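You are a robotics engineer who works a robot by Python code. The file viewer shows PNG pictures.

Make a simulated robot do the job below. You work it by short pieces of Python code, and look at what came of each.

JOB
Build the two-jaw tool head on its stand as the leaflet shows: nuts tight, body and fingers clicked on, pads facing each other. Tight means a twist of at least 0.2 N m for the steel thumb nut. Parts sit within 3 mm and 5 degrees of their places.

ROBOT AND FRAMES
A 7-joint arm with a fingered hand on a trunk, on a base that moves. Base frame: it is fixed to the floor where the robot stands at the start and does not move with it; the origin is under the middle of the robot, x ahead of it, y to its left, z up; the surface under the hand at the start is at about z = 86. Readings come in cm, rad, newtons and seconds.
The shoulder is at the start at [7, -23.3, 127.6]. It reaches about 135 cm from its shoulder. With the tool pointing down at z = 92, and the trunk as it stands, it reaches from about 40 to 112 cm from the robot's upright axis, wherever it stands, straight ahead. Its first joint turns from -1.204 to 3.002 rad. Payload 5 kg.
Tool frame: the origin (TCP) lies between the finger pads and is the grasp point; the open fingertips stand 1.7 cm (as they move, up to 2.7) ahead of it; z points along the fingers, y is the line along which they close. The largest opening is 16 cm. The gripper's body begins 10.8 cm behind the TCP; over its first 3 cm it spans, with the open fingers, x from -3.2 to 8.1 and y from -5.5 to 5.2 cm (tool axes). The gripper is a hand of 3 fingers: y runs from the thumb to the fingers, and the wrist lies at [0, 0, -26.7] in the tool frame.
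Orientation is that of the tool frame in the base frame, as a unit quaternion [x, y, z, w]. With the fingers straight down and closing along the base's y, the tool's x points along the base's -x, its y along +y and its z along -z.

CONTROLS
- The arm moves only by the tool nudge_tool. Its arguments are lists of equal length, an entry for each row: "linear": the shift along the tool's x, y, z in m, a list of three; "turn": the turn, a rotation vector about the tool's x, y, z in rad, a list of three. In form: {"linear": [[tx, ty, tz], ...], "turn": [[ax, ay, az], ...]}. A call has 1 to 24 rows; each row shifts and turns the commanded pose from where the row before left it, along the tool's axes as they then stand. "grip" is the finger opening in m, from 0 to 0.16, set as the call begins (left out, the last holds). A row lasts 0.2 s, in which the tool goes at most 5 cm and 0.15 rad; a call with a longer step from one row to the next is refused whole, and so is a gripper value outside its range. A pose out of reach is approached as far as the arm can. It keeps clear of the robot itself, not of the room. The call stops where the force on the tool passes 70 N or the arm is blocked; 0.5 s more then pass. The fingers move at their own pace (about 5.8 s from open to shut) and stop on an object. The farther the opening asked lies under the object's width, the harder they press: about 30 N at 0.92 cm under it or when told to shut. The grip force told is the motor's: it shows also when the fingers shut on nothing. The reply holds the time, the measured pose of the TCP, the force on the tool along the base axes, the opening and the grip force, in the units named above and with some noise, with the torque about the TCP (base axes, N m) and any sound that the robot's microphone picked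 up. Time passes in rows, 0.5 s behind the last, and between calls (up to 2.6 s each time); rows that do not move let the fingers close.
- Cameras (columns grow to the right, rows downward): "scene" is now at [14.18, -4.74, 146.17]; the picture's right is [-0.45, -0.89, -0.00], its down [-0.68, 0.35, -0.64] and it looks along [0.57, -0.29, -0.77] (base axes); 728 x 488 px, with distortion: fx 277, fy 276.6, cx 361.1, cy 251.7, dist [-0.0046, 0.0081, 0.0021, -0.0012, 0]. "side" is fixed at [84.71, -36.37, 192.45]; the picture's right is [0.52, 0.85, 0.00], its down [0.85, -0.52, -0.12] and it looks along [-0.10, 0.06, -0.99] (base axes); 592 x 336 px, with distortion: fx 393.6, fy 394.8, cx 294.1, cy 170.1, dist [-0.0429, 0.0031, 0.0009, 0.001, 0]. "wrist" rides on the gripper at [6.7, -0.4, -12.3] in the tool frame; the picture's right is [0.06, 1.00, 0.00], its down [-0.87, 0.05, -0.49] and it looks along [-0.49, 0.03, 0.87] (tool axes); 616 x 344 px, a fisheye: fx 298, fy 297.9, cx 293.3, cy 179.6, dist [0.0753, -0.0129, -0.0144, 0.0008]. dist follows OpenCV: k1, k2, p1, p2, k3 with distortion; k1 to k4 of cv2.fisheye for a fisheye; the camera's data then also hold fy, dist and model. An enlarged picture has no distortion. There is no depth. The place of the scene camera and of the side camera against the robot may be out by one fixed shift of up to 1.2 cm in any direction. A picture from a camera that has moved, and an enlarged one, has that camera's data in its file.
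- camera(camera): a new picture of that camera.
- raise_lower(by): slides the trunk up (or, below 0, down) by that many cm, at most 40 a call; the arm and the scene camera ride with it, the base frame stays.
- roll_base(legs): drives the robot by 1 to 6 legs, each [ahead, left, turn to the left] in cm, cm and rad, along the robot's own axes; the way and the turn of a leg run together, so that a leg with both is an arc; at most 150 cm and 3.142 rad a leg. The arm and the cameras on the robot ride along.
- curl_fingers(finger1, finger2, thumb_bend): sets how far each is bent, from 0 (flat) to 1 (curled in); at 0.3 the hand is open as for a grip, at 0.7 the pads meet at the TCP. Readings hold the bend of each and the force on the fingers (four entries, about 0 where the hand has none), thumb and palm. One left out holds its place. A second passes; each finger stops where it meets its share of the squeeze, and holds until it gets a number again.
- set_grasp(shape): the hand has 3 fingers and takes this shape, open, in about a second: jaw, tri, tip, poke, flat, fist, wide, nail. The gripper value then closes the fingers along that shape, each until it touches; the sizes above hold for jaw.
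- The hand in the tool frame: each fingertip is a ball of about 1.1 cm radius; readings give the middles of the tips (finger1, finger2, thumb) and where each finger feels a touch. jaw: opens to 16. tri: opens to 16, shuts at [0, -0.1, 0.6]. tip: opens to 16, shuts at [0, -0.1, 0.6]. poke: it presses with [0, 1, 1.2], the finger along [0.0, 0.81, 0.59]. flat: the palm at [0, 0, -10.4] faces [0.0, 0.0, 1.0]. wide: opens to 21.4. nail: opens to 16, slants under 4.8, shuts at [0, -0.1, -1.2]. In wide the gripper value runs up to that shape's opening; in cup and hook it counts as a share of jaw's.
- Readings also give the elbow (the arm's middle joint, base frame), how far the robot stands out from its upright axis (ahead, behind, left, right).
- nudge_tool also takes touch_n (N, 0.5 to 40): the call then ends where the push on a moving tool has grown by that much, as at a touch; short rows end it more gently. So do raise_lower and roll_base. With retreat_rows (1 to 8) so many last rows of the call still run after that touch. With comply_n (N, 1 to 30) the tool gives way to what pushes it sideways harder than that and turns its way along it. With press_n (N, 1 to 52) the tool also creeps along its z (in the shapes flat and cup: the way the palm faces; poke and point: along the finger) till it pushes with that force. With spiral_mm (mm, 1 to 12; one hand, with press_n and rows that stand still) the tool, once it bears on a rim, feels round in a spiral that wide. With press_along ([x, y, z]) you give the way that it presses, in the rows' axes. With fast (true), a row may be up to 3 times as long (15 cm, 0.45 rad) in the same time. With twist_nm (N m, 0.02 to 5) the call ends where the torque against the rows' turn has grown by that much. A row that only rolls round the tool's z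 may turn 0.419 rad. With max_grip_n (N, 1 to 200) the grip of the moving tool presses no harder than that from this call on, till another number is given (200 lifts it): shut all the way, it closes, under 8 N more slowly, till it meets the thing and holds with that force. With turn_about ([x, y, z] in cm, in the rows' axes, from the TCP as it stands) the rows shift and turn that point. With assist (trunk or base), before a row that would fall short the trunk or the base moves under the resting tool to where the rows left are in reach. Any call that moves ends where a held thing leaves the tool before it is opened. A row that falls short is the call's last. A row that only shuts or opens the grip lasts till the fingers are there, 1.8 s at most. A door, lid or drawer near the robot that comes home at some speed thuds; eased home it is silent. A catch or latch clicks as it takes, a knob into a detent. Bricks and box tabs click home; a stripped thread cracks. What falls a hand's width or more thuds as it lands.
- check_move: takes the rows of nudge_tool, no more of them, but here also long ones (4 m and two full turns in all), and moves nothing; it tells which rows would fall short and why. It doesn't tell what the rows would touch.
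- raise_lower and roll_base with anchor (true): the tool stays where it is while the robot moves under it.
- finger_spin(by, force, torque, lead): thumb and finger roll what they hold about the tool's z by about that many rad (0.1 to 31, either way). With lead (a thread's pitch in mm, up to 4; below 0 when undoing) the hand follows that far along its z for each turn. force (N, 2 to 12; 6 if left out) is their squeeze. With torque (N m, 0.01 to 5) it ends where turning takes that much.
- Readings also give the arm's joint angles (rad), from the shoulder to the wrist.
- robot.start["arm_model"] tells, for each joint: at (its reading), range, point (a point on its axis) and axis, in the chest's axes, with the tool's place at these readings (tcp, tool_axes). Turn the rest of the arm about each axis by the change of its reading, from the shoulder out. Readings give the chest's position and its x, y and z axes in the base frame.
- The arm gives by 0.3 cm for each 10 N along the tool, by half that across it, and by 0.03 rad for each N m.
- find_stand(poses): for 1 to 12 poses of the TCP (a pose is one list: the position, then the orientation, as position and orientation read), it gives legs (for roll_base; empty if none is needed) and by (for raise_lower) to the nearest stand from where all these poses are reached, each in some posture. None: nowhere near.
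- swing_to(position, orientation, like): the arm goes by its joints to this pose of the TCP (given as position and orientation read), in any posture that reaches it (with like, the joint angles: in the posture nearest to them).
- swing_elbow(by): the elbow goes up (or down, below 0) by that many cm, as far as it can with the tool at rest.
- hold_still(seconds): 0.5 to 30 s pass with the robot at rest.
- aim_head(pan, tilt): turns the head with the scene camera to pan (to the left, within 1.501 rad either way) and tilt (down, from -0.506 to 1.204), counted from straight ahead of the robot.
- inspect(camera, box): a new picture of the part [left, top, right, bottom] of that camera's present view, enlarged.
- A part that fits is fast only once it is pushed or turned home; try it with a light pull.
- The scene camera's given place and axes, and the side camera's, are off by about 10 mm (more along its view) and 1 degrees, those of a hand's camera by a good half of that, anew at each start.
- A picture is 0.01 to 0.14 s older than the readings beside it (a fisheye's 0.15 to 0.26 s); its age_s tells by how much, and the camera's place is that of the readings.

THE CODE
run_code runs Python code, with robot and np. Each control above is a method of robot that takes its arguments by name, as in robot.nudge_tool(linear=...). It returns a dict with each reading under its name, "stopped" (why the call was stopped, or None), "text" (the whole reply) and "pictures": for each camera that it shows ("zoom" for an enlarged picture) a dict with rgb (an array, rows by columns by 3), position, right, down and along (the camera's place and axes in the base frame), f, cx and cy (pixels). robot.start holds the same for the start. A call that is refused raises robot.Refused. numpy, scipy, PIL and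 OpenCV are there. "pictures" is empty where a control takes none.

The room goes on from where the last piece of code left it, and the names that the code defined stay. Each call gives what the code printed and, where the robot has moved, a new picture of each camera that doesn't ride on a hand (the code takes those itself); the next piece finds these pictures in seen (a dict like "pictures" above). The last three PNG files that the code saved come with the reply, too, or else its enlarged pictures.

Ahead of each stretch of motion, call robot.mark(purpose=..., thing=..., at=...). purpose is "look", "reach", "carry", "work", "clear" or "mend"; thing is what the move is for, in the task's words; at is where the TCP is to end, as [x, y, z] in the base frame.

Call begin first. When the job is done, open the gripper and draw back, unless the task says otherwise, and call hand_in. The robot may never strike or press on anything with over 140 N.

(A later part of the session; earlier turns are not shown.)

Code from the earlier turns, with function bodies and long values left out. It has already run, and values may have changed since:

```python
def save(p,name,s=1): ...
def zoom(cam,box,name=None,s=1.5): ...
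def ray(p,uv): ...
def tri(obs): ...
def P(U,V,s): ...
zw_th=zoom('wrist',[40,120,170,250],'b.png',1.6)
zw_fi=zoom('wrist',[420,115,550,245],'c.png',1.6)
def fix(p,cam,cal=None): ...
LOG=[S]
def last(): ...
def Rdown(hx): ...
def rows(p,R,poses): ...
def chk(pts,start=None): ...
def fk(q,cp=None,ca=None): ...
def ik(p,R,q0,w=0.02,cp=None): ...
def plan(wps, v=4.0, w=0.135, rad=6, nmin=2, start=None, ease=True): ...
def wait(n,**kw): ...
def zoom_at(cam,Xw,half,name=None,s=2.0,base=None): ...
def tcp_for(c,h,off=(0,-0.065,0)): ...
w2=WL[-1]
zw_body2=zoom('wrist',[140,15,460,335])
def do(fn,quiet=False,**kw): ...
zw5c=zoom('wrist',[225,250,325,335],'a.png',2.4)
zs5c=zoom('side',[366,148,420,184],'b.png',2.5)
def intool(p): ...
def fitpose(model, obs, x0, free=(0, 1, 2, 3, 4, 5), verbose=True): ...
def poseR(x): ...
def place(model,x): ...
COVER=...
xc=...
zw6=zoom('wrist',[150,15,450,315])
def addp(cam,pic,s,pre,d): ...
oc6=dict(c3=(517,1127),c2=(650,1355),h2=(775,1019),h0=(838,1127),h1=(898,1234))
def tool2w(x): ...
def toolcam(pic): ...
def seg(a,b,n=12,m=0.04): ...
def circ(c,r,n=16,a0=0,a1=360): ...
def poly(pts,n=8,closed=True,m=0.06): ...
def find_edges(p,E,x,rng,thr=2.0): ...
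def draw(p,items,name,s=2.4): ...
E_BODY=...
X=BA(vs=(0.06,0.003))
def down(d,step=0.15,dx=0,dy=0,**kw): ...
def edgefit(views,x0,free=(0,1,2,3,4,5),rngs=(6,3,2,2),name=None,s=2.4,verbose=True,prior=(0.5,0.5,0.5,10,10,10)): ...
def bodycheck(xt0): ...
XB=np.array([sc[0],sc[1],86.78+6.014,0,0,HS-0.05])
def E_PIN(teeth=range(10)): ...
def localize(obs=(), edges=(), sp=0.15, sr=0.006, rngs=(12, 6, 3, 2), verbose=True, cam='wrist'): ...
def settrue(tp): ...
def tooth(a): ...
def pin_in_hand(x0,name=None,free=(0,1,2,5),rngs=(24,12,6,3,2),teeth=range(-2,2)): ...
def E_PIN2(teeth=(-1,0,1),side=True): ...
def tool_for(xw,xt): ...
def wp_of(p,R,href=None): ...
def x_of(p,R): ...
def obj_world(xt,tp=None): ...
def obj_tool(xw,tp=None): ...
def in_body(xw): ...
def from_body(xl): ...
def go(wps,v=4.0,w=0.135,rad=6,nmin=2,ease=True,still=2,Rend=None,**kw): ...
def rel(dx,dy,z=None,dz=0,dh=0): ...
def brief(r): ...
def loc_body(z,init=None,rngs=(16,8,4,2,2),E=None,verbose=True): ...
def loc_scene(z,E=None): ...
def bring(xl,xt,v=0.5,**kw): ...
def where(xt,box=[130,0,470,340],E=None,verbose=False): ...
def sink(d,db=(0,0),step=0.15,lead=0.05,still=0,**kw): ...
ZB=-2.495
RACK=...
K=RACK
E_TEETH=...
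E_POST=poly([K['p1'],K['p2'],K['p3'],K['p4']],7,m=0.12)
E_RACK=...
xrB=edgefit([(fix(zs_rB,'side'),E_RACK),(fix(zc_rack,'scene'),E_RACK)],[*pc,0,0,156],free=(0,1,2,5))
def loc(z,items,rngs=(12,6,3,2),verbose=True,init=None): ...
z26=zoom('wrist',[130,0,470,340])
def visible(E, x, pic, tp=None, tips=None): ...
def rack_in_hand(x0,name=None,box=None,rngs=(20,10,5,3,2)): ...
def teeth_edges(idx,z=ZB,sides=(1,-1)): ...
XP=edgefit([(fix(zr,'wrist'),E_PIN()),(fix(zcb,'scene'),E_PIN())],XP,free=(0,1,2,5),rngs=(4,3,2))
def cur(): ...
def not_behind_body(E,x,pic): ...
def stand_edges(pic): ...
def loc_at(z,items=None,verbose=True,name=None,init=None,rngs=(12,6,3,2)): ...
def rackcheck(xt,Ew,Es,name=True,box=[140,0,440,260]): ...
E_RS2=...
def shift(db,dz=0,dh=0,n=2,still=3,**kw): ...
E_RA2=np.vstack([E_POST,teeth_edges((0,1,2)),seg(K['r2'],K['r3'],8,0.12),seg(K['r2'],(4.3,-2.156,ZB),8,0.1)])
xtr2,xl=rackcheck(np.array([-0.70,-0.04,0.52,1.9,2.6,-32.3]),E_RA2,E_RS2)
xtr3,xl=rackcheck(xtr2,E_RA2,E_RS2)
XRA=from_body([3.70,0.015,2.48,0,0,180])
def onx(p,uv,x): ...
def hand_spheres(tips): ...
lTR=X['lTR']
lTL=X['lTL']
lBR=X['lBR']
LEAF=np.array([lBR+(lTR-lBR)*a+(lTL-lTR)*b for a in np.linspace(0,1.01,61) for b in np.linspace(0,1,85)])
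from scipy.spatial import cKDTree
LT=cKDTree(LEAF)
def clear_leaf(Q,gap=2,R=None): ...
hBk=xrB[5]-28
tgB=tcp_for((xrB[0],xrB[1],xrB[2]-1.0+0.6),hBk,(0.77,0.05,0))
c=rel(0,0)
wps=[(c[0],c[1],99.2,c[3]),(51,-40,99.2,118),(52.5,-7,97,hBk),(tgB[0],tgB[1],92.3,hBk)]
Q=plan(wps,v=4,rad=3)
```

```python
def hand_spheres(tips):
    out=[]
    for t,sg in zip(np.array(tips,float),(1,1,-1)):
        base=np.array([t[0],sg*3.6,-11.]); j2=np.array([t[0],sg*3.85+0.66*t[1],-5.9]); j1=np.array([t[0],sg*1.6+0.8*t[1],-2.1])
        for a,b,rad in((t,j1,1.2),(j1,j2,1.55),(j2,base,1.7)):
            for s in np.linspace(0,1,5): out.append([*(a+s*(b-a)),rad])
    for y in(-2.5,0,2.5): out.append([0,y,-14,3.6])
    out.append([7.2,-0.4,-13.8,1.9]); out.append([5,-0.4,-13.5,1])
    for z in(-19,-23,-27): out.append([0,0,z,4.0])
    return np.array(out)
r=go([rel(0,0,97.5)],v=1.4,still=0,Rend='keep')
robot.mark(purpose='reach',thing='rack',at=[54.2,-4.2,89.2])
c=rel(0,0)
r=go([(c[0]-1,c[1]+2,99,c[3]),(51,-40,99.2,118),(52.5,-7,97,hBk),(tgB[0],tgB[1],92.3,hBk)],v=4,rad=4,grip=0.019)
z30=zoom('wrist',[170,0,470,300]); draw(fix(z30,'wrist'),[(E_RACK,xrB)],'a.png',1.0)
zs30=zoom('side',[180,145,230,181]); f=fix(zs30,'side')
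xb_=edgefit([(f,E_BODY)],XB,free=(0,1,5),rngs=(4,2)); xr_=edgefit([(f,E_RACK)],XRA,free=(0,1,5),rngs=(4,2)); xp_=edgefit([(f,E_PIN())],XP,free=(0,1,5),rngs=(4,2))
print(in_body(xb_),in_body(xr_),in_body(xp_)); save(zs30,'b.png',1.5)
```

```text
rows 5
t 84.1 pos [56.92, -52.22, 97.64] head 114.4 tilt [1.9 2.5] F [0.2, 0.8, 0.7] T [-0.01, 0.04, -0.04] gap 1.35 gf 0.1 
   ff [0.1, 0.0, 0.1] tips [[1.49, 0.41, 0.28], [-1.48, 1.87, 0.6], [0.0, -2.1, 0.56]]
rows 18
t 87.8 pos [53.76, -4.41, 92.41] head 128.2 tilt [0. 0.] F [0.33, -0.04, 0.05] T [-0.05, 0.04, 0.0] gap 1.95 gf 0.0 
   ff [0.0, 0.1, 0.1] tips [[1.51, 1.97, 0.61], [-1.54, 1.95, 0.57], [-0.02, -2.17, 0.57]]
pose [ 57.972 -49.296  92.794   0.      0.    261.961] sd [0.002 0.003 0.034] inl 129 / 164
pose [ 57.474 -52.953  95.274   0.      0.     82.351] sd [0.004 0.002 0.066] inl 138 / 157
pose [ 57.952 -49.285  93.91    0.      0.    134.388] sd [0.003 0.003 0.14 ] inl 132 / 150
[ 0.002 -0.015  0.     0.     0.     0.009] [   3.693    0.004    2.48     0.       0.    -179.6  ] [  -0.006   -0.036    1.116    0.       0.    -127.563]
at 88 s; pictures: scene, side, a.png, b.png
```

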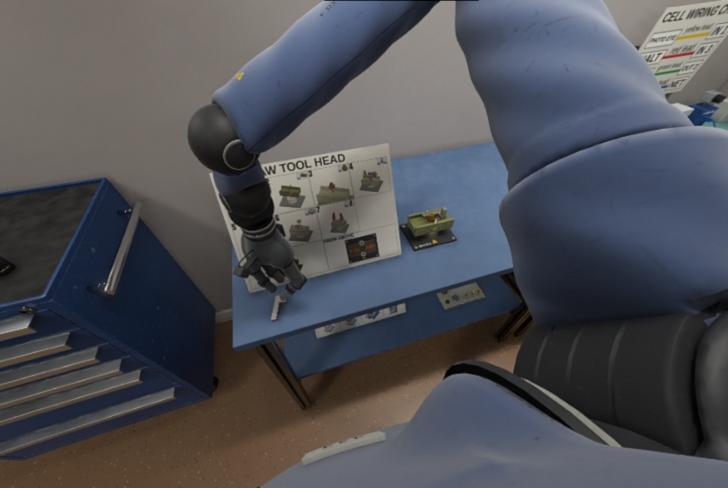

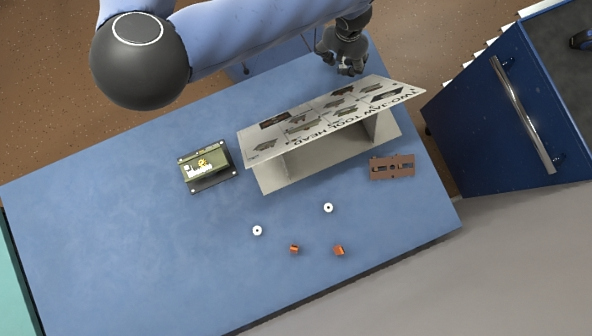

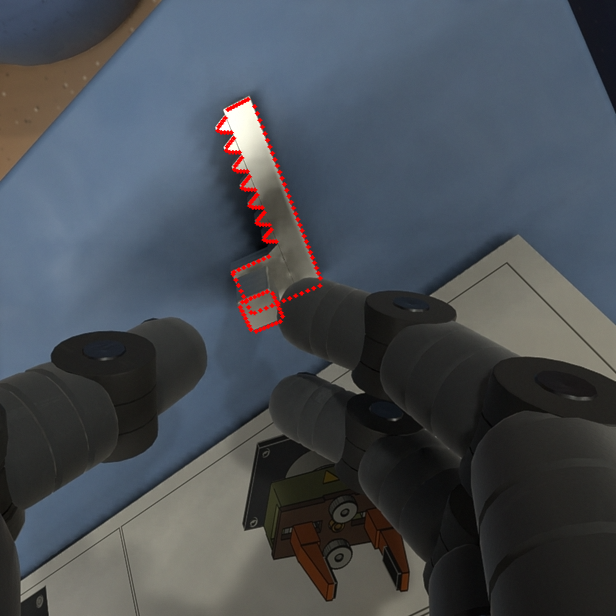

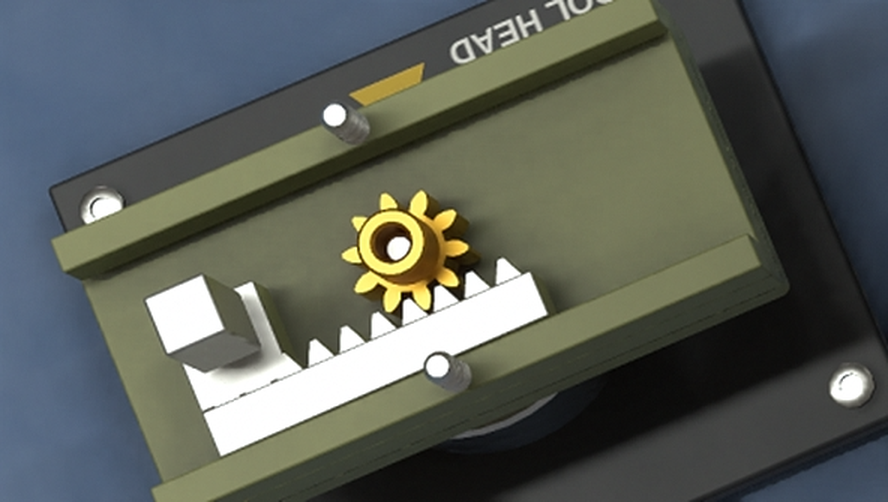

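```python
XP=xp_; XRA=xr_
loc(z30,[(E_RACK,xrB)],init=np.zeros(6))
r=go([tgB],v=1.0)
z31=zoom('wrist',[200,30,400,230]); loc_at(z31,[(E_RACK,xrB)],name=None); xt=obj_tool(xrB); print('in hand',xt)
draw(fix(z31,'wrist'),[(E_RACK,xrB)],'a.png',1.0)
```

```text
view [ 0.119 -0.056  0.021] [ 0.228  0.144 -0.155] sd [0.058 0.064 0.019 0.199 0.182 0.091] inl 141 / 147
true tcp [53.834 -4.428 92.4  ] head 128.05 tilt [-0.144  0.229]
rows 8
t 89.5 pos [54.28, -3.99, 89.39] head 128.2 tilt [0.1 0.1] F [0.15, -0.04, -0.31] T [0.0, -0.01, -0.01] gap 1.95 gf 0.1 
   ff [0.1, 0.0, 0.0] tips [[1.51, 1.97, 0.61], [-1.54, 1.95, 0.57], [-0.02, -2.17, 0.57]]
view [-0.052 -0.127 -0.146] [ 0.113 -0.387 -0.074] sd [0.031 0.034 0.009 0.129 0.116 0.062] inl 132 / 134
true tcp [54.306 -4.098 89.265] head 128.13 tilt [0.437 0.216]
in hand [ 0.721  0.07   0.367  0.477 -0.1   27.837]
at 90 s; pictures: scene, side, a.png
```

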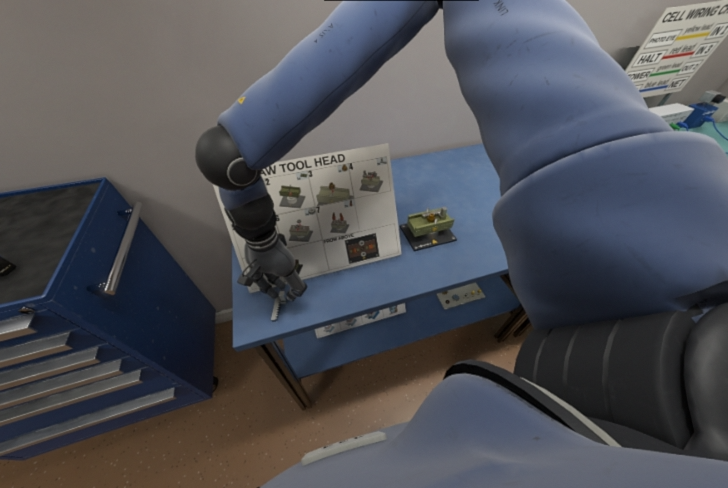

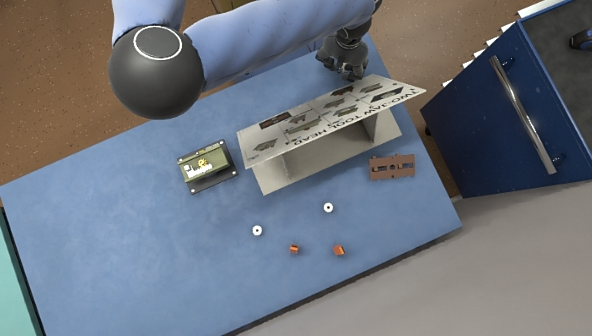

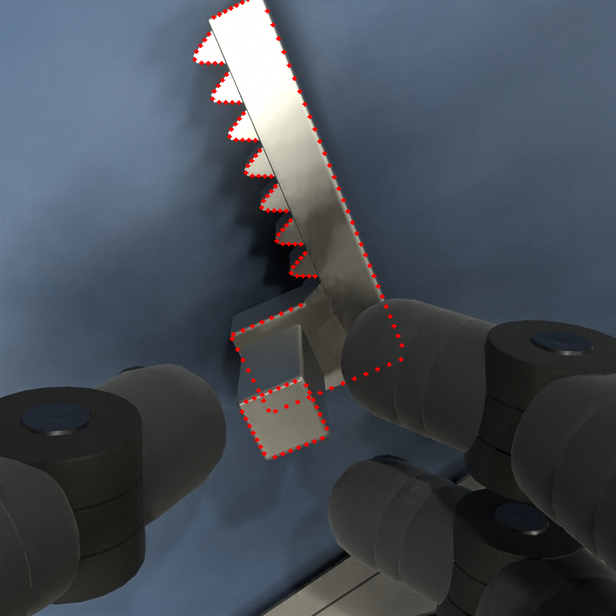

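```python
r=wait(5,grip=0.002,max_grip_n=11)
xtg=np.array([0.72,-0.17,0.37,3.6,2.0,32.0])
p,R=tool_for(from_body([-3.70,0.05,1.5+0.6+3.6,0,0,0]),xtg); wp,tv=wp_of(p,R,230); print(wp,np.degrees(tv))
c=rel(0,0)
wps=[(c[0]-1.2,c[1],95,c[3]),(50.5,-36,99.3,208),(wp[0]-0.1,wp[1],99.3,wp[3]),(wp[0]-0.1,*wp[1:])]
print(clear_leaf(plan(wps,v=3.2,w=0.12,rad=3),1))
assert last()['finger forces'][0]>5
robot.mark(purpose='carry',thing='rack',at=[float(wp[0]),float(wp[1]),94.9])
r=go(wps,v=3.2,w=0.12,rad=3,Rend=tv,still=3)
RBOX=[205,10,385,190]
z=zoom('wrist',[140,0,440,260]); loc_at(z,init=[0.15,0,0,0,0,0],rngs=(16,8,4,2)); loc_at(z,rngs=(6,3,2))
zr=zoom('wrist',RBOX); x0=obj_world(xtg); draw(fix(zr,'wrist'),[(E_RACK,x0),(E_BODY,XB),(E_RACK,XRA)],'a.png',1.3)
zc=zoom_at('scene',(58,-49.3,93),(30,20)); loc_scene(zc); zcb=zoom_at('scene',x0[:3]+poseR(x0)@np.array([2.4,-0.8,-2.5]),(21,14)); draw(fix(zcb,'scene'),[(E_RACK,x0)],'b.png',1.2)
```

```text
t 91.5 pos [54.29, -4.0, 89.41] head 128.2 tilt [0.1 0.1] F [-0.15, -0.02, 0.09] T [0.03, -0.01, 0.01] gap 0.18 gf 10.6 
   ff [7.3, 0.1, 7.8] tips [[1.46, 1.53, 0.57], [-1.5, 0.38, 0.36], [0.0, -1.04, 0.5]]
    {'touch': [[1.06, 0.74, 0.66], None, [0.41, -0.33, 0.37]]}
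(np.float64(59.12047457509603), np.float64(-45.192250965866805), np.float64(98.08917202983609), np.float64(229.95120324943878)) [0.785 4.043 0.   ]
[2.2 3.6 5.2 5.5 5.6 5.8 5.9 6.1 6.3 6.5 6.8 7.  7.3 7.1 5.9 4.6 3.2 3.  3.6 3.4]
rows 23
t 96.2 pos [58.72, -45.11, 98.29] head 229.5 tilt [-3.9  0.5] F [-0.14, -0.08, -1.43] T [0.0, -0.02, -0.01] gap 0.01 gf 10.9 
   ff [8.0, 0.1, 8.5] tips [[1.45, 1.36, 0.78], [-1.5, 0.38, 0.36], [0.0, -1.05, 0.45]]
    {'touch': [[1.11, 0.8, 0.62], None, [0.38, -0.31, 0.46]]}
view [ 0.272  0.027 -0.069] [-0.011  0.316  0.002] sd [0.013 0.023 0.01  0.067 0.037 0.035] inl 158 / 167
true tcp [ 58.922 -45.085  98.203] head 229.51 tilt [-4.193  0.472]
view [ 0.271  0.024 -0.068] [-0.001  0.312  0.005] sd [0.013 0.023 0.01  0.068 0.037 0.035] inl 158 / 163
true tcp [ 58.921 -45.086  98.205] head 229.51 tilt [-4.19   0.482]
view [ 0.047 -0.038 -0.016] [ 0.014 -0.032 -0.007] sd [0.026 0.027 0.028 0.022 0.023 0.023] inl 111 / 125
at 96 s; pictures: scene, side, a.png, b.png
```

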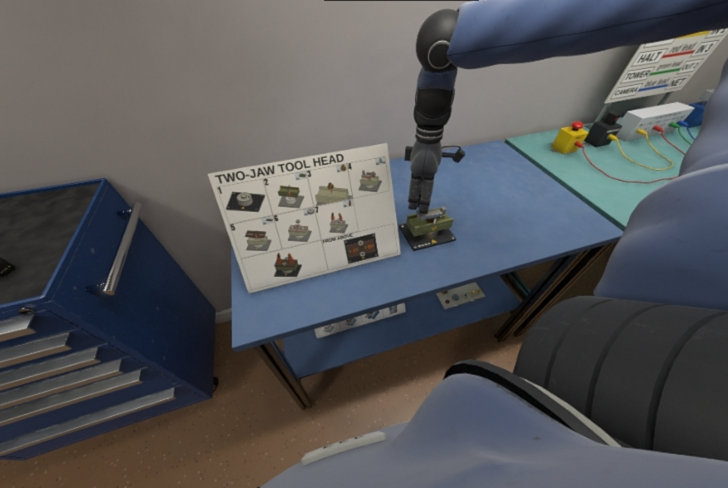

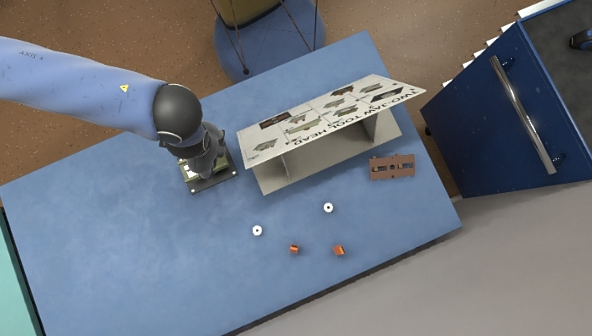

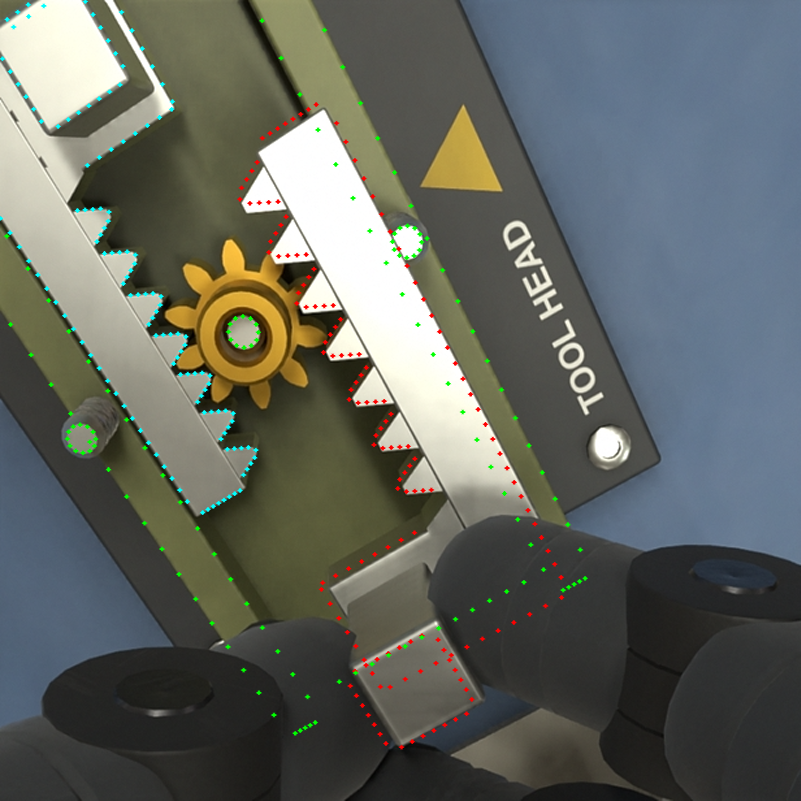

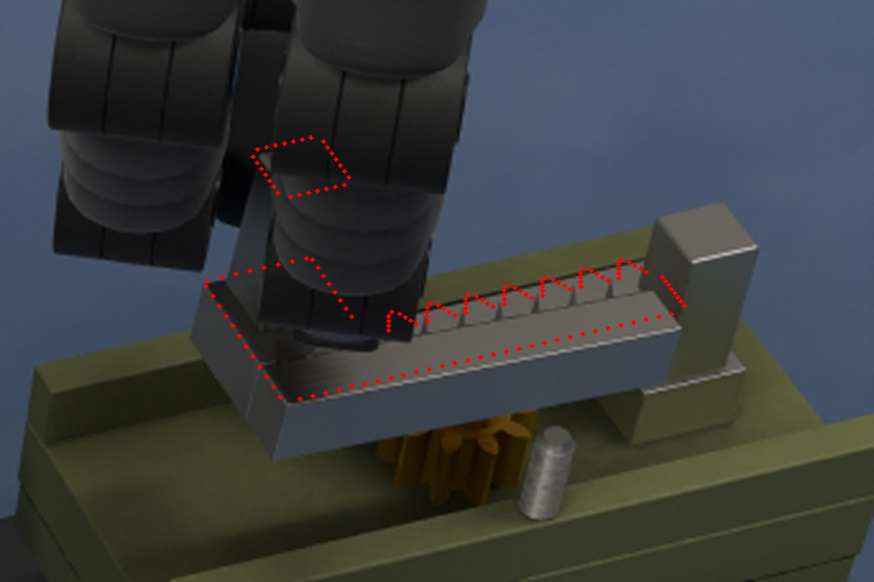

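```python
xw=fitpose(RACK,[(fix(zr,'wrist'),1.3,dict(r2=(323,108),r3=(258,152),r5=(329,590),p3=(352,667),p4=(436,622),p1=(484,699),p2=(401,745))),(fix(zcb,'scene'),1.2,dict(r1=(290,405),r1b=(276,459),r2=(680,326),r3=(654,292),r4=(207,285),r4b=(191,339)))],x0)
E_RBw=np.vstack([E_POST,E_TEETH,seg(K['r2'],K['r3'],8,0.12),seg(K['r2'],(0.3,-2.156,ZB),30,0.03),seg(K['r5'],(0.875,-0.7,ZB),6,0.1)])
E_RBs=np.vstack([seg(K['r1'],K['r2'],30),seg(K['r1b'],K['r2b'],24),seg(K['r2'],K['r3'],6,0.15),seg(K['r1'],K['r1b'],8,0.1),seg(K['r4'],K['r4b'],8,0.1),seg(K['r1b'],K['r4b'],14),seg(K['r1'],K['r4'],14)])
xw=edgefit([(fix(zr,'wrist'),E_RBw),(fix(zcb,'scene'),E_RBs)],xw,rngs=(4,3,2)); xtr=obj_tool(xw); print(in_body(xw),xtr)
print('wrist only',edgefit([(toolcam(zr),E_RBw)],xtr,rngs=(4,3,2),verbose=False))
XP=edgefit([(fix(zr,'wrist'),E_PIN())],XP,free=(0,1,5),rngs=(4,3,2)); print('pinion',in_body(XP))
def rack_edges_report(xl):
    q=place(RACK,xl); print('  back-bottom',q['r1b'],q['r2b'],'gap',(q['tb2']+q['tb3'])/2)
def rackcheck2(xt,name='a.png'):
    z=zoom('wrist',[140,0,440,260]); loc_at(z,verbose=False); loc_at(z,verbose=False,rngs=(8,4,2,2))
    zr=zoom('wrist',RBOX); x=edgefit([(toolcam(zr),E_RBw)],xt,rngs=(12,6,3,2),prior=(0.3,0.3,0.01,10,10,10))
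    xl=in_body(obj_world(x)); print('in body',xl); rack_edges_report(xl)
    draw(fix(zr,'wrist'),[(E_RBw,obj_world(x)),(E_BODY,XB)],name,1.0); return x,xl
r=bring([-3.72,0.04,5.3,0,0,0],xtr,still=3)
xtr2,xl=rackcheck2(xtr)
```

```text
pose [ 58.213 -45.58   98.672   3.686  -0.027 -96.803] sd [0.007 0.009 0.016 0.24  0.287 0.146] res [0.03  0.023 0.039 0.022 0.037 0.017 0.015 0.046 0.056 0.016 0.092 0.087 0.058]
pose [ 58.197 -45.556  98.619   3.15   -1.899 -97.319] sd [0.004 0.003 0.005 0.08  0.096 0.047] inl 180 / 239
[-3.733 -0.316  5.825  1.439  3.385  0.73 ] [ 0.844 -0.269  0.364  2.887  5.99  33.363]
wrist only [ 0.829 -0.265  0.341  2.757  5.709 33.401]
pose [ 57.953 -49.289  93.91    0.      0.    134.348] sd [0.003 0.003 0.136] inl 132 / 150
pinion [  -0.002   -0.034    1.116    0.       0.    -127.604]
rows 7
t 97.7 pos [59.1, -45.2, 97.64] head 228.8 tilt [-5.9 -2.7] F [0.02, -0.12, -1.16] T [0.04, -0.03, 0.0] gap 0.02 gf 11.0 
   ff [8.3, 0.0, 8.7] tips [[1.45, 1.36, 0.78], [-1.5, 0.38, 0.36], [0.0, -1.05, 0.45]]
    {'touch': [[1.11, 0.85, 0.69], None, [0.43, -0.24, 0.51]]}
pose [ 0.81  -0.219  0.355  1.722  5.404 33.428] sd [0.007 0.003 0.013 0.091 0.122 0.053] inl 132 / 135
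in body [-3.706  0.109  5.266 -1.156  0.004  0.227]
  back-bottom [-4.583 -2.123  1.715] [ 1.962 -2.097  1.714] gap [-0.016 -0.774  1.688]
at 98 s; pictures: scene, side, a.png
```

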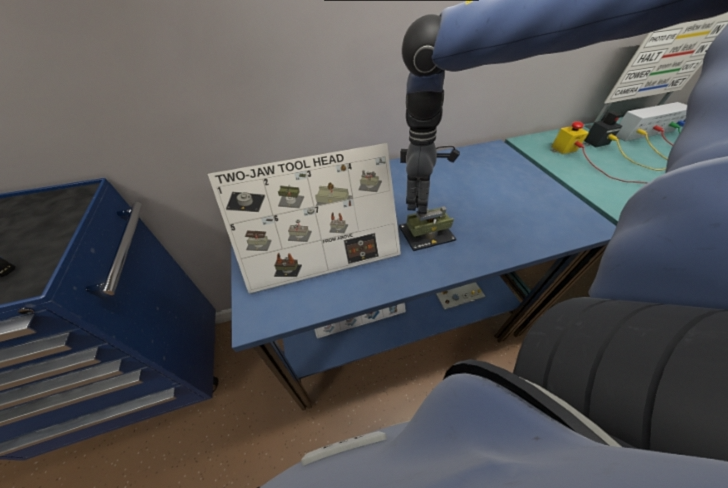

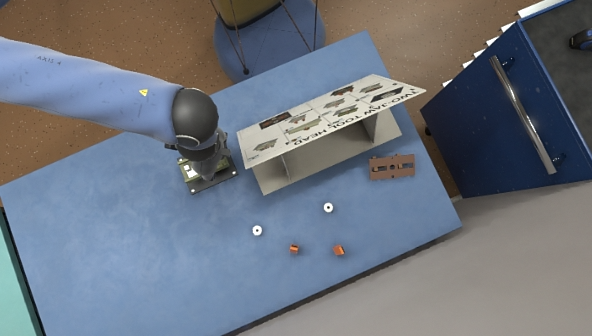

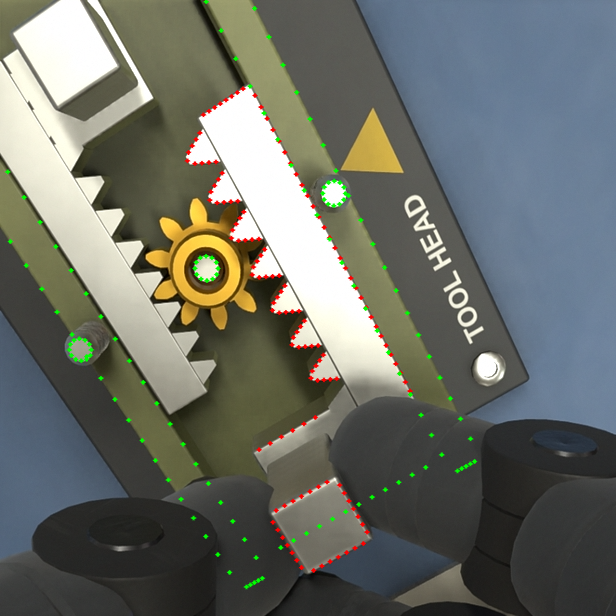

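```python
r=sink(1.5,(-0.01,-0.03),step=0.25,still=3,touch_n=3)
xtr3,xl=rackcheck2(xtr2)
```

```text
t 99.9 pos [59.02, -45.19, 96.11] head 228.8 tilt [-5.9 -2.7] F [0.26, -0.24, -0.93] T [0.01, -0.01, -0.01] gap 0.02 gf 11.3 
   ff [8.2, 0.0, 8.7] tips [[1.45, 1.36, 0.78], [-1.5, 0.38, 0.36], [0.0, -1.05, 0.45]]
    {'touch': [[1.11, 0.81, 0.54], None, [0.43, -0.24, 0.53]]}
pose [ 0.811 -0.217  0.355  1.633  5.391 33.452] sd [0.005 0.003 0.008 0.088 0.093 0.049] inl 132 / 135
in body [-3.718  0.108  3.745 -1.221  0.111  0.268]
  back-bottom [-4.6   -2.128  0.198] [ 1.945 -2.097  0.185] gap [-0.034 -0.776  0.16 ]
at 100 s; pictures: scene, side, a.png
```

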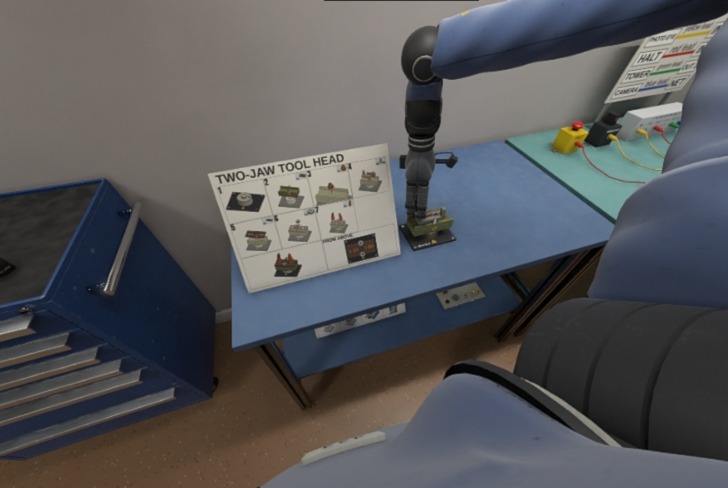

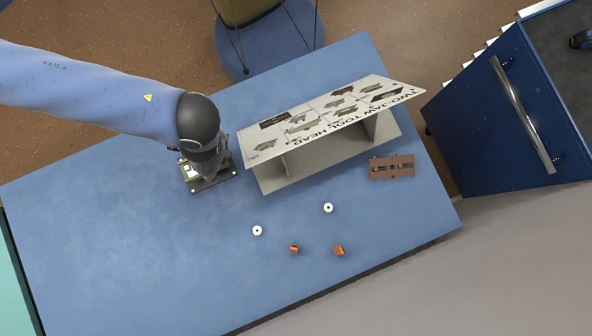

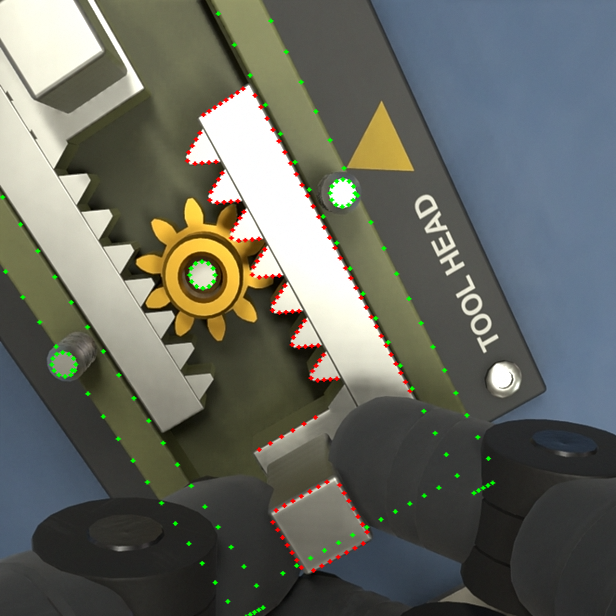

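```python
r=sink(1.5,(0,-0.03),step=0.12,still=3,touch_n=3)
xtr4,xl=rackcheck2(xtr3)
zcb=zoom_at('scene',(57.5,-47.5,93),(21,14),'b.png',1.0)
```

```text
t 103.3 pos [58.99, -45.29, 94.74] head 228.8 tilt [-5.9 -2.7] F [-0.3, 1.0, 0.3] T [0.03, 0.01, -0.03] gap 0.02 gf 10.5 STOP stopped in row 15: the force on the tool changed by as much as was asked; the commanded pose now lies on the row's line, as far along as the tool got
   ff [9.2, 0.0, 9.5] tips [[1.5, 1.4, 0.61], [-1.5, 0.38, 0.36], [0.0, -1.05, 0.45]]
    {'touch': [[1.11, 0.82, 0.65], None, [0.39, -0.33, 0.5]]}
pose [ 0.808 -0.239  0.374  2.034  5.486 33.425] sd [0.007 0.003 0.013 0.089 0.128 0.051] inl 131 / 135
in body [-3.674  0.089  2.429 -0.853 -0.057  0.236]
  back-bottom [-4.546 -2.124 -1.135] [ 1.998 -2.097 -1.128] gap [ 0.02  -0.775 -1.15 ]
at 103 s; pictures: scene, side, a.png, b.png
```

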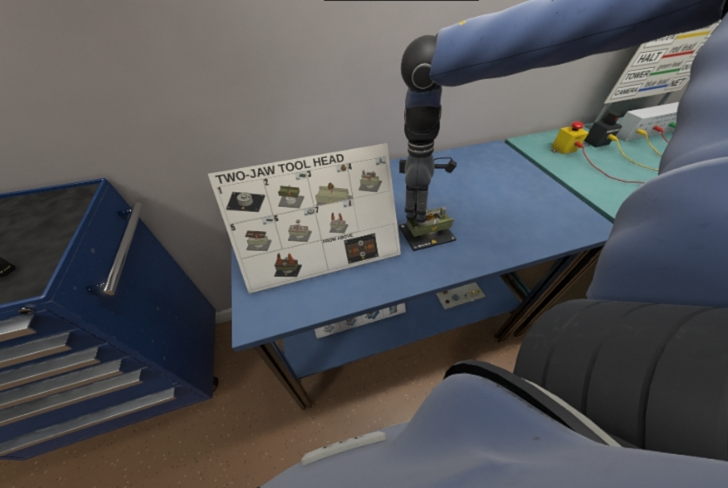

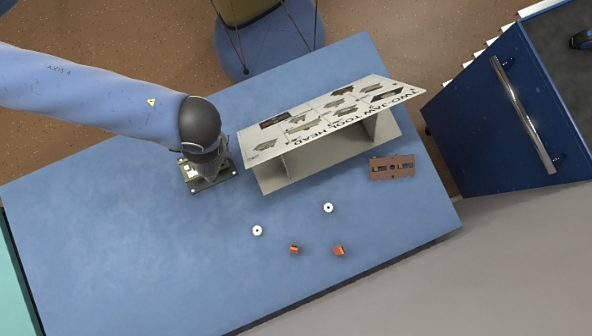

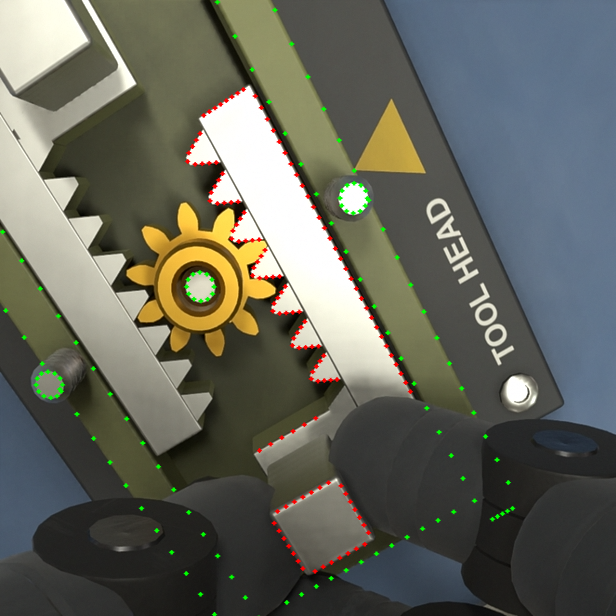

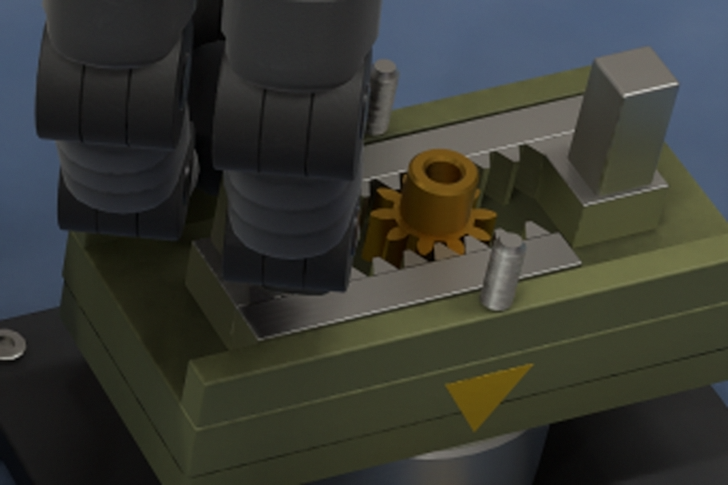

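```python
robot.mark(purpose='clear',thing='rack',at=[59.0,-45.3,97.7])
r=do('curl_fingers',finger1=0.655)
r=do('curl_fingers',thumb_bend=0.66)
z=zoom('wrist',[140,0,440,260]); loc_at(z,verbose=False); loc_at(z,verbose=True,rngs=(8,4,2,2))
zr=zoom('wrist',[185,0,385,190]); f=fix(zr,'wrist')
XRB=edgefit([(f,E_RBw)],from_body([-3.68,0.02,2.46,0,0,0]),free=(0,1,2,5),rngs=(10,5,3,2)); XRA=edgefit([(f,E_RACK)],XRA,free=(0,1,5),rngs=(8,4,2)); XP=edgefit([(f,E_PIN())],XP,free=(0,1,5),rngs=(6,3,2))
print(in_body(XRB),in_body(XRA),in_body(XP)); draw(f,[(E_RBw,XRB),(E_RACK,XRA)],'a.png',1.0)
xc=fitpose(COVER,[(fix(zs5c,'side'),2.5,dict(c1=(182,269),c2=(1237,150),c3=(1253,624),h0=(723,445),h1=(711,234),h2=(732,655))),(fix(zw5c,'wrist'),2.4,dict(c1=(1380,372),c2=(430,1048),c3=(21,594),h0=(659,491),h1=(851,703),h2=(471,278))),(fix(zw6,'wrist'),2.4,oc6)],xc)
print(place(COVER,xc))
print('thickness',tri([(fix(zw5c,'wrist'),P(1391,337,2.4)),(fix(zs5c,'side'),P(170,256,2.5))])[0]-place(COVER,xc)['c1'])
zs32=zoom('side',[362,146,422,188],'b.png',1.5)
```

```text
t 104.5 pos [59.02, -45.3, 94.72] head 228.8 tilt [-5.9 -2.7] F [0.58, 0.05, 0.33] T [0.02, -0.01, 0.01] gap 2.07 gf 0.9 
   ff [0.1, 0.0, 1.1] tips [[1.59, 2.12, 0.69], [-1.47, 0.58, 0.51], [0.0, -1.05, 0.45]]
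    {'touch': [None, None, [0.25, -0.32, 0.62]]}
t 105.5 pos [58.99, -45.29, 94.73] head 228.8 tilt [-5.9 -2.7] F [-0.12, 0.03, 0.0] T [0.02, -0.03, 0.0] gap 2.75 gf 0.6 
   ff [0.1, 0.0, 1.0] tips [[1.59, 2.12, 0.69], [-1.53, 0.39, 0.38], [-0.01, -1.87, 0.5]]
    {'touch': [None, None, [-0.72, -2.18, 1.93]]}
view [0.285 0.039 0.014] [-0.058  0.049  0.204] sd [0.01  0.02  0.007 0.072 0.034 0.034] inl 147 / 158
true tcp [ 59.247 -45.254  94.737] head 228.96 tilt [-5.981 -2.763]
pose [ 58.487 -45.633  95.241   0.      0.    -98.029] sd [0.002 0.002 0.008 0.04 ] inl 134 / 135
pose [ 57.498 -52.96   95.274   0.      0.     82.669] sd [0.003 0.002 0.055] inl 118 / 157
pose [ 57.965 -49.317  93.91    0.      0.    135.478] sd [0.002 0.003 0.154] inl 134 / 150
[-3.697 -0.018  2.447  0.     0.     0.02 ] [   3.696    0.029    2.48     0.       0.    -179.282] [   0.024   -0.019    1.116    0.       0.    -126.474]
pose [ 84.793  -6.446  87.749   9.302  19.724 244.893] sd [0.007 0.016 0.017 0.166 0.201 0.086] res [0.022 0.027 0.003 0.026 0.016 0.014 0.01  0.005 0.008 0.011 0.008 0.027 0.012 0.009 0.013 0.026 0.012]
{'c1': array([ 79.748, -10.908,  88.813]), 'c2': array([84.995,  0.283, 88.824]), 'c3': array([89.838, -1.985, 86.685]), 'c4': array([ 84.591, -13.176,  86.673]), 'h0': array([84.793, -6.446, 87.749]), 'h1': array([82.649, -5.442, 88.696]), 'h2': array([86.937, -7.451, 86.802])}
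thickness [-0.192  0.087 -0.532]
at 106 s; pictures: scene, side, a.png, b.png
```

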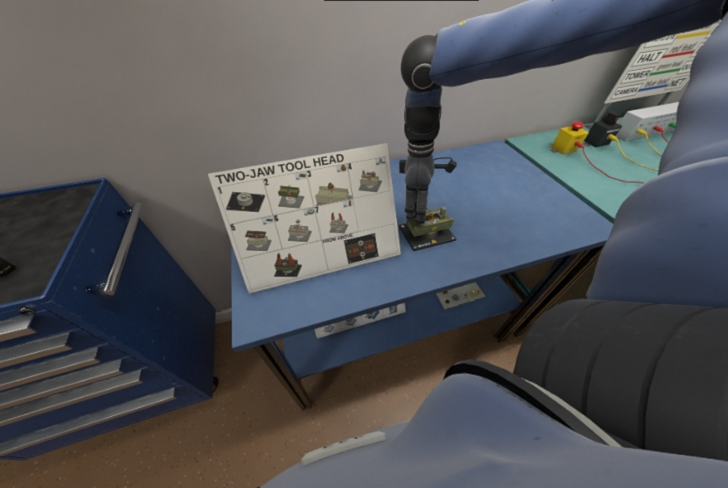

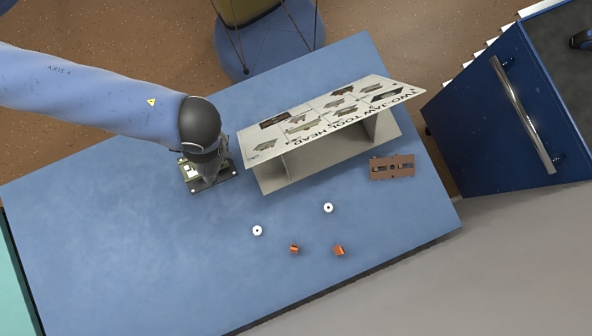

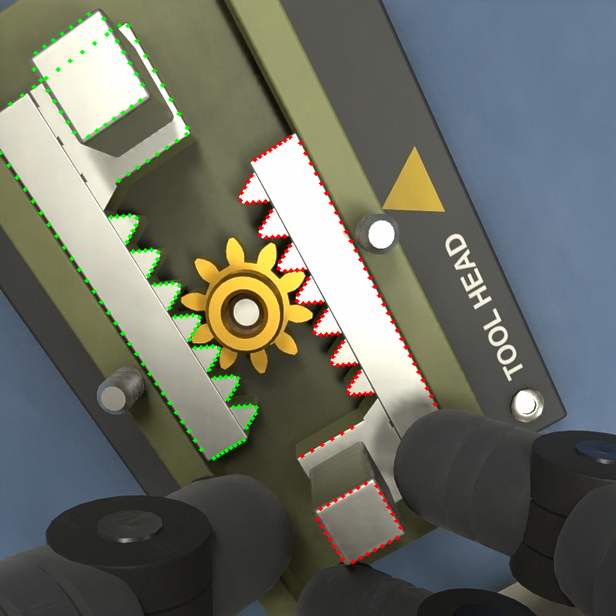

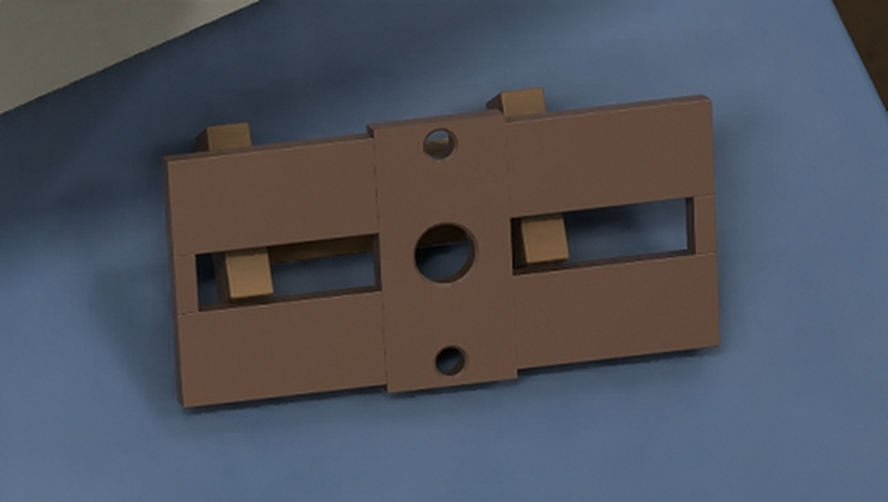

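```python
print('gap16',onx(intool(zw_fi),P(457,336,1.6),2.85),onx(intool(zw_fi),P(686,598,1.6),2.95),'thumb',onx(intool(zw_th),P(516,341,1.6),1.4),onx(intool(zw_th),P(370,615,1.6),1.6))
def hand_spheres(tips):
    out=[]
    for t,sg in zip(np.array(tips,float),(1,1,-1)):
        a=abs(t[1]); base=np.array([t[0],sg*3.6,-11.]); j2=np.array([t[0],sg*np.interp(a,[0,2,4.5,9.1],[4,5.2,6.9,8.9]),-5.9]); j1=np.array([t[0],sg*np.interp(a,[0,2,4.5,9.1],[2,3.5,5.6,9.3]),-2.1])
        for a,b,rad in((t,j1,1.2),(j1,j2,1.5),(j2,base,1.6)):
            for s in np.linspace(0,1,5): out.append([*(a+s*(b-a)),rad])
    for y in(-2.5,0,2.5): out.append([0,y,-14,3.6])
    out.append([7.2,-0.4,-13.8,1.9]); out.append([5,-0.4,-13.5,1]); out.append([-4.5,1,-17,1.8])
    for z in(-19,-23,-27): out.append([0,0,z,4.0])
    return np.array(out)
CT=0.6
def cover_edges():
    o=[(6.18,-2.88),(6.18,2.88),(1.5,2.88),(1.5,3.08),(-1.5,3.08),(-1.5,2.88),(-6.18,2.88),(-6.18,-2.88),(-1.5,-2.88),(-1.5,-3.08),(1.5,-3.08),(1.5,-2.88)]
    E=[seg((*a,0),(*b,0),int(np.hypot(a[0]-b[0],a[1]-b[1])*3),0.05) for a,b in zip(o,o[1:]+o[:1]) if np.hypot(a[0]-b[0],a[1]-b[1])>1]
    for s in(1,-1): E+=[seg((s*1.51,y,0),(s*5.69,y,0),12) for y in(-0.672,0.672)]+[seg((s*x,-0.672,0),(s*x,0.672,0),5,0.15) for x in(1.51,5.69)]
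    return np.vstack(E)
E_COV=cover_edges()
xc=edgefit([(fix(zs32,'side'),E_COV),(fix(zw5c,'wrist'),E_COV),(fix(zw6,'wrist'),E_COV)],xc,rngs=(3,2))
xtc=np.array([-1.0,0.0,-0.41,1.0,-6.8,90])
pC,RC=tool_for(xc,xtc); wC,tvC=wp_of(pC,RC,160); print(wC,np.degrees(tvC))
print('tips',np.array([[1.5,7.2,.63],[-1.5,7.2,.63],[0,-7.3,.5],[-2.2,7.9,1.93]])@RC.T+pC)
pH=pC-RC[:,2]*4.0; c=rel(0,0)
wps=[(c[0]+1,c[1]-2.5,99,c[3]-3),(67,-55,99,205),(81,-46,99,180),(85,-14,97.5,wC[3]+2),(*pH,wC[3])]
Q=plan(wps,v=4.2,rad=6,start=(np.array([c[0],c[1],97.7]),Rdown(c[3]))); print(len(Q),[float(clear_leaf(q,min(13.7,2.7+0.55*(i+1)))[0]) for i,q in enumerate(Q)])
L,T=rows(*cur(),[(w[:3],Rdown(w[3])) for w in wps[:-1]]+[(pH,RC),(pC,RC)]); print(robot.check_move(linear=L,turn=T)['text'])
qq,e=ik(pC,RC,np.array(LOG[2]['joint angles'])); print(qq,e,fk(qq)[0][3:6])
```

```text
gap16 [ 2.85   8.044 -2.466] [ 2.95   6.655 -6.209] thumb [ 1.4   -8.457 -2.294] [ 1.6   -6.863 -5.929]
pose [ 84.814  -6.486  87.791   9.301  19.854 244.993] sd [0.002 0.004 0.004 0.053 0.086 0.023] inl 458 / 528
(np.float64(84.03343620781473), np.float64(-6.129069462313382), np.float64(88.44806973480999), np.float64(154.79957575792264)) [ 7.34  13.263  0.   ]
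tips [[ 85.658   1.071  88.355]
 [ 88.281  -0.156  87.572]
 [ 80.796 -12.663  87.84 ]
 [ 88.895   0.355  86.147]]
19 [3.8, 4.8, 5.6, 6.3, 6.6, 6.1, 6.8, 5.6, 4.1, 3.9, 3.8, 3.8, 3.7, 3.7, 3.8, 4.0, 4.6, 5.1, 5.3]
every row is in reach
fingertips at the last pose, as now bent (base frame): [[83.4, -3.5, 88.4], [85.3, -6.3, 87.8], [83.0, -7.8, 88.1]]
[ 1.649  0.345 -1.819  1.279 -1.418  0.396  1.367] 3.55428119827935e-05 [[ 60.788 -39.228 130.901]
 [ 89.317  -8.494 123.527]
 [ 90.129  -9.508 114.193]]
at 106 s; pictures: scene, side
```

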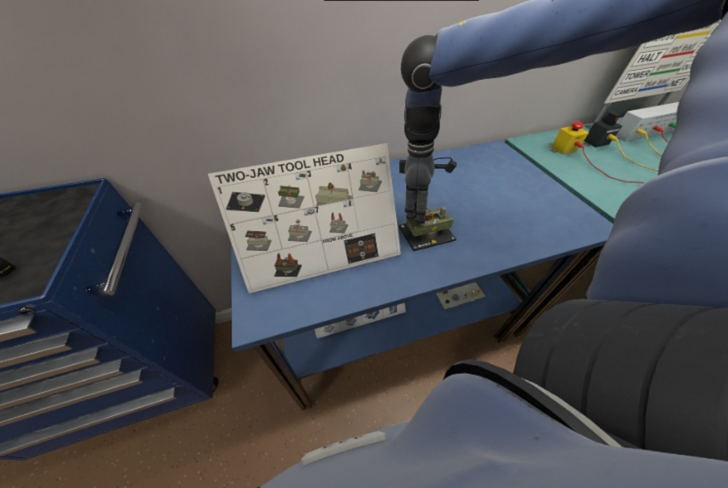

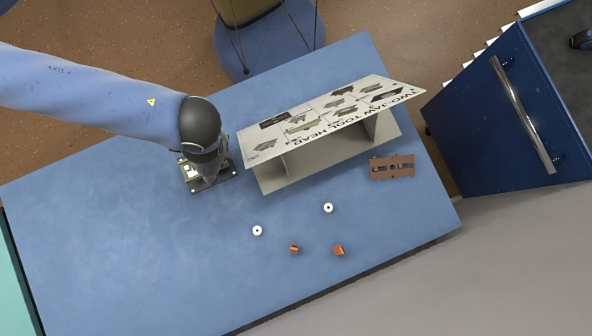

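```python
def hand_spheres(tips):
    out=[]
    for t,sg in zip(np.array(tips,float),(1,1,-1)):
        a=abs(t[1]); base=np.array([t[0],sg*3.6,-11.]); j2=np.array([t[0],sg*np.interp(a,[0,2,4.5,7,9.1],[4,5.2,6.9,7.3,7]),-5.9]); j1=np.array([t[0],sg*np.interp(a,[0,2,4.5,7,9.1],[2,3.5,5.6,7.4,8.5]),-2.1])
        for a,b,rad in((t,j1,1.2),(j1,j2,1.5),(j2,base,1.6)):
            for s in np.linspace(0,1,5): out.append([*(a+s*(b-a)),rad])
    for y in(-2.5,0,2.5): out.append([0,y,-14,3.6])
    out.append([7.2,-0.4,-13.8,1.9]); out.append([5,-0.4,-13.5,1]); out.append([-4.5,1,-17,1.8])
    for z in(-19,-23,-27): out.append([0,0,z,4.0])
    return np.array(out)
r=go([rel(0,0,97.7)],v=1.4,still=0,Rend='keep')
robot.mark(purpose='reach',thing='cover',at=[float(v) for v in pC])
r=go(wps,v=4.2,w=0.125,rad=6,Rend=tvC,grip=0.137,still=3)
z33=zoom('wrist',[110,0,480,343]); draw(fix(z33,'wrist'),[(E_COV,xc)],'a.png',1.3)
zs33=zoom('side',[180,145,230,181]); f=fix(zs33,'side')
XRA=edgefit([(f,E_RACK)],XRA,free=(0,1,5),rngs=(4,2),verbose=False); XRB=edgefit([(f,E_RACK)],XRB,free=(0,1,5),rngs=(4,2),verbose=False); print(in_body(XRA),in_body(XRB)); save(zs33,'b.png',1.2)
```

```text
rows 5
t 107.0 pos [59.06, -45.39, 97.69] head 228.8 tilt [-5.9 -2.7] F [-0.8, 0.3, -0.6] T [-0.02, -0.04, 0.04] gap 2.85 gf 0.1 
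   ff [0.0, 0.0, 0.0] tips [[1.59, 2.12, 0.69], [-1.53, 0.39, 0.38], [0.04, -2.03, 0.42]]
rows 23
t 111.7 pos [84.65, -6.36, 92.42] head 155.0 tilt [-12.9   7.3] F [-0.37, 0.5, -0.01] T [-0.01, -0.01, 0.02] gap 13.71 gf 0.0 
   ff [0.0, 0.1, 0.0] tips [[1.47, 7.88, 0.56], [-1.45, 7.95, 0.63], [-0.02, -8.15, 0.48]]
[   3.693    0.003    2.48     0.       0.    -179.631] [-3.691 -0.03   2.447  0.     0.     0.035]
at 112 s; pictures: scene, side, a.png, b.png
```

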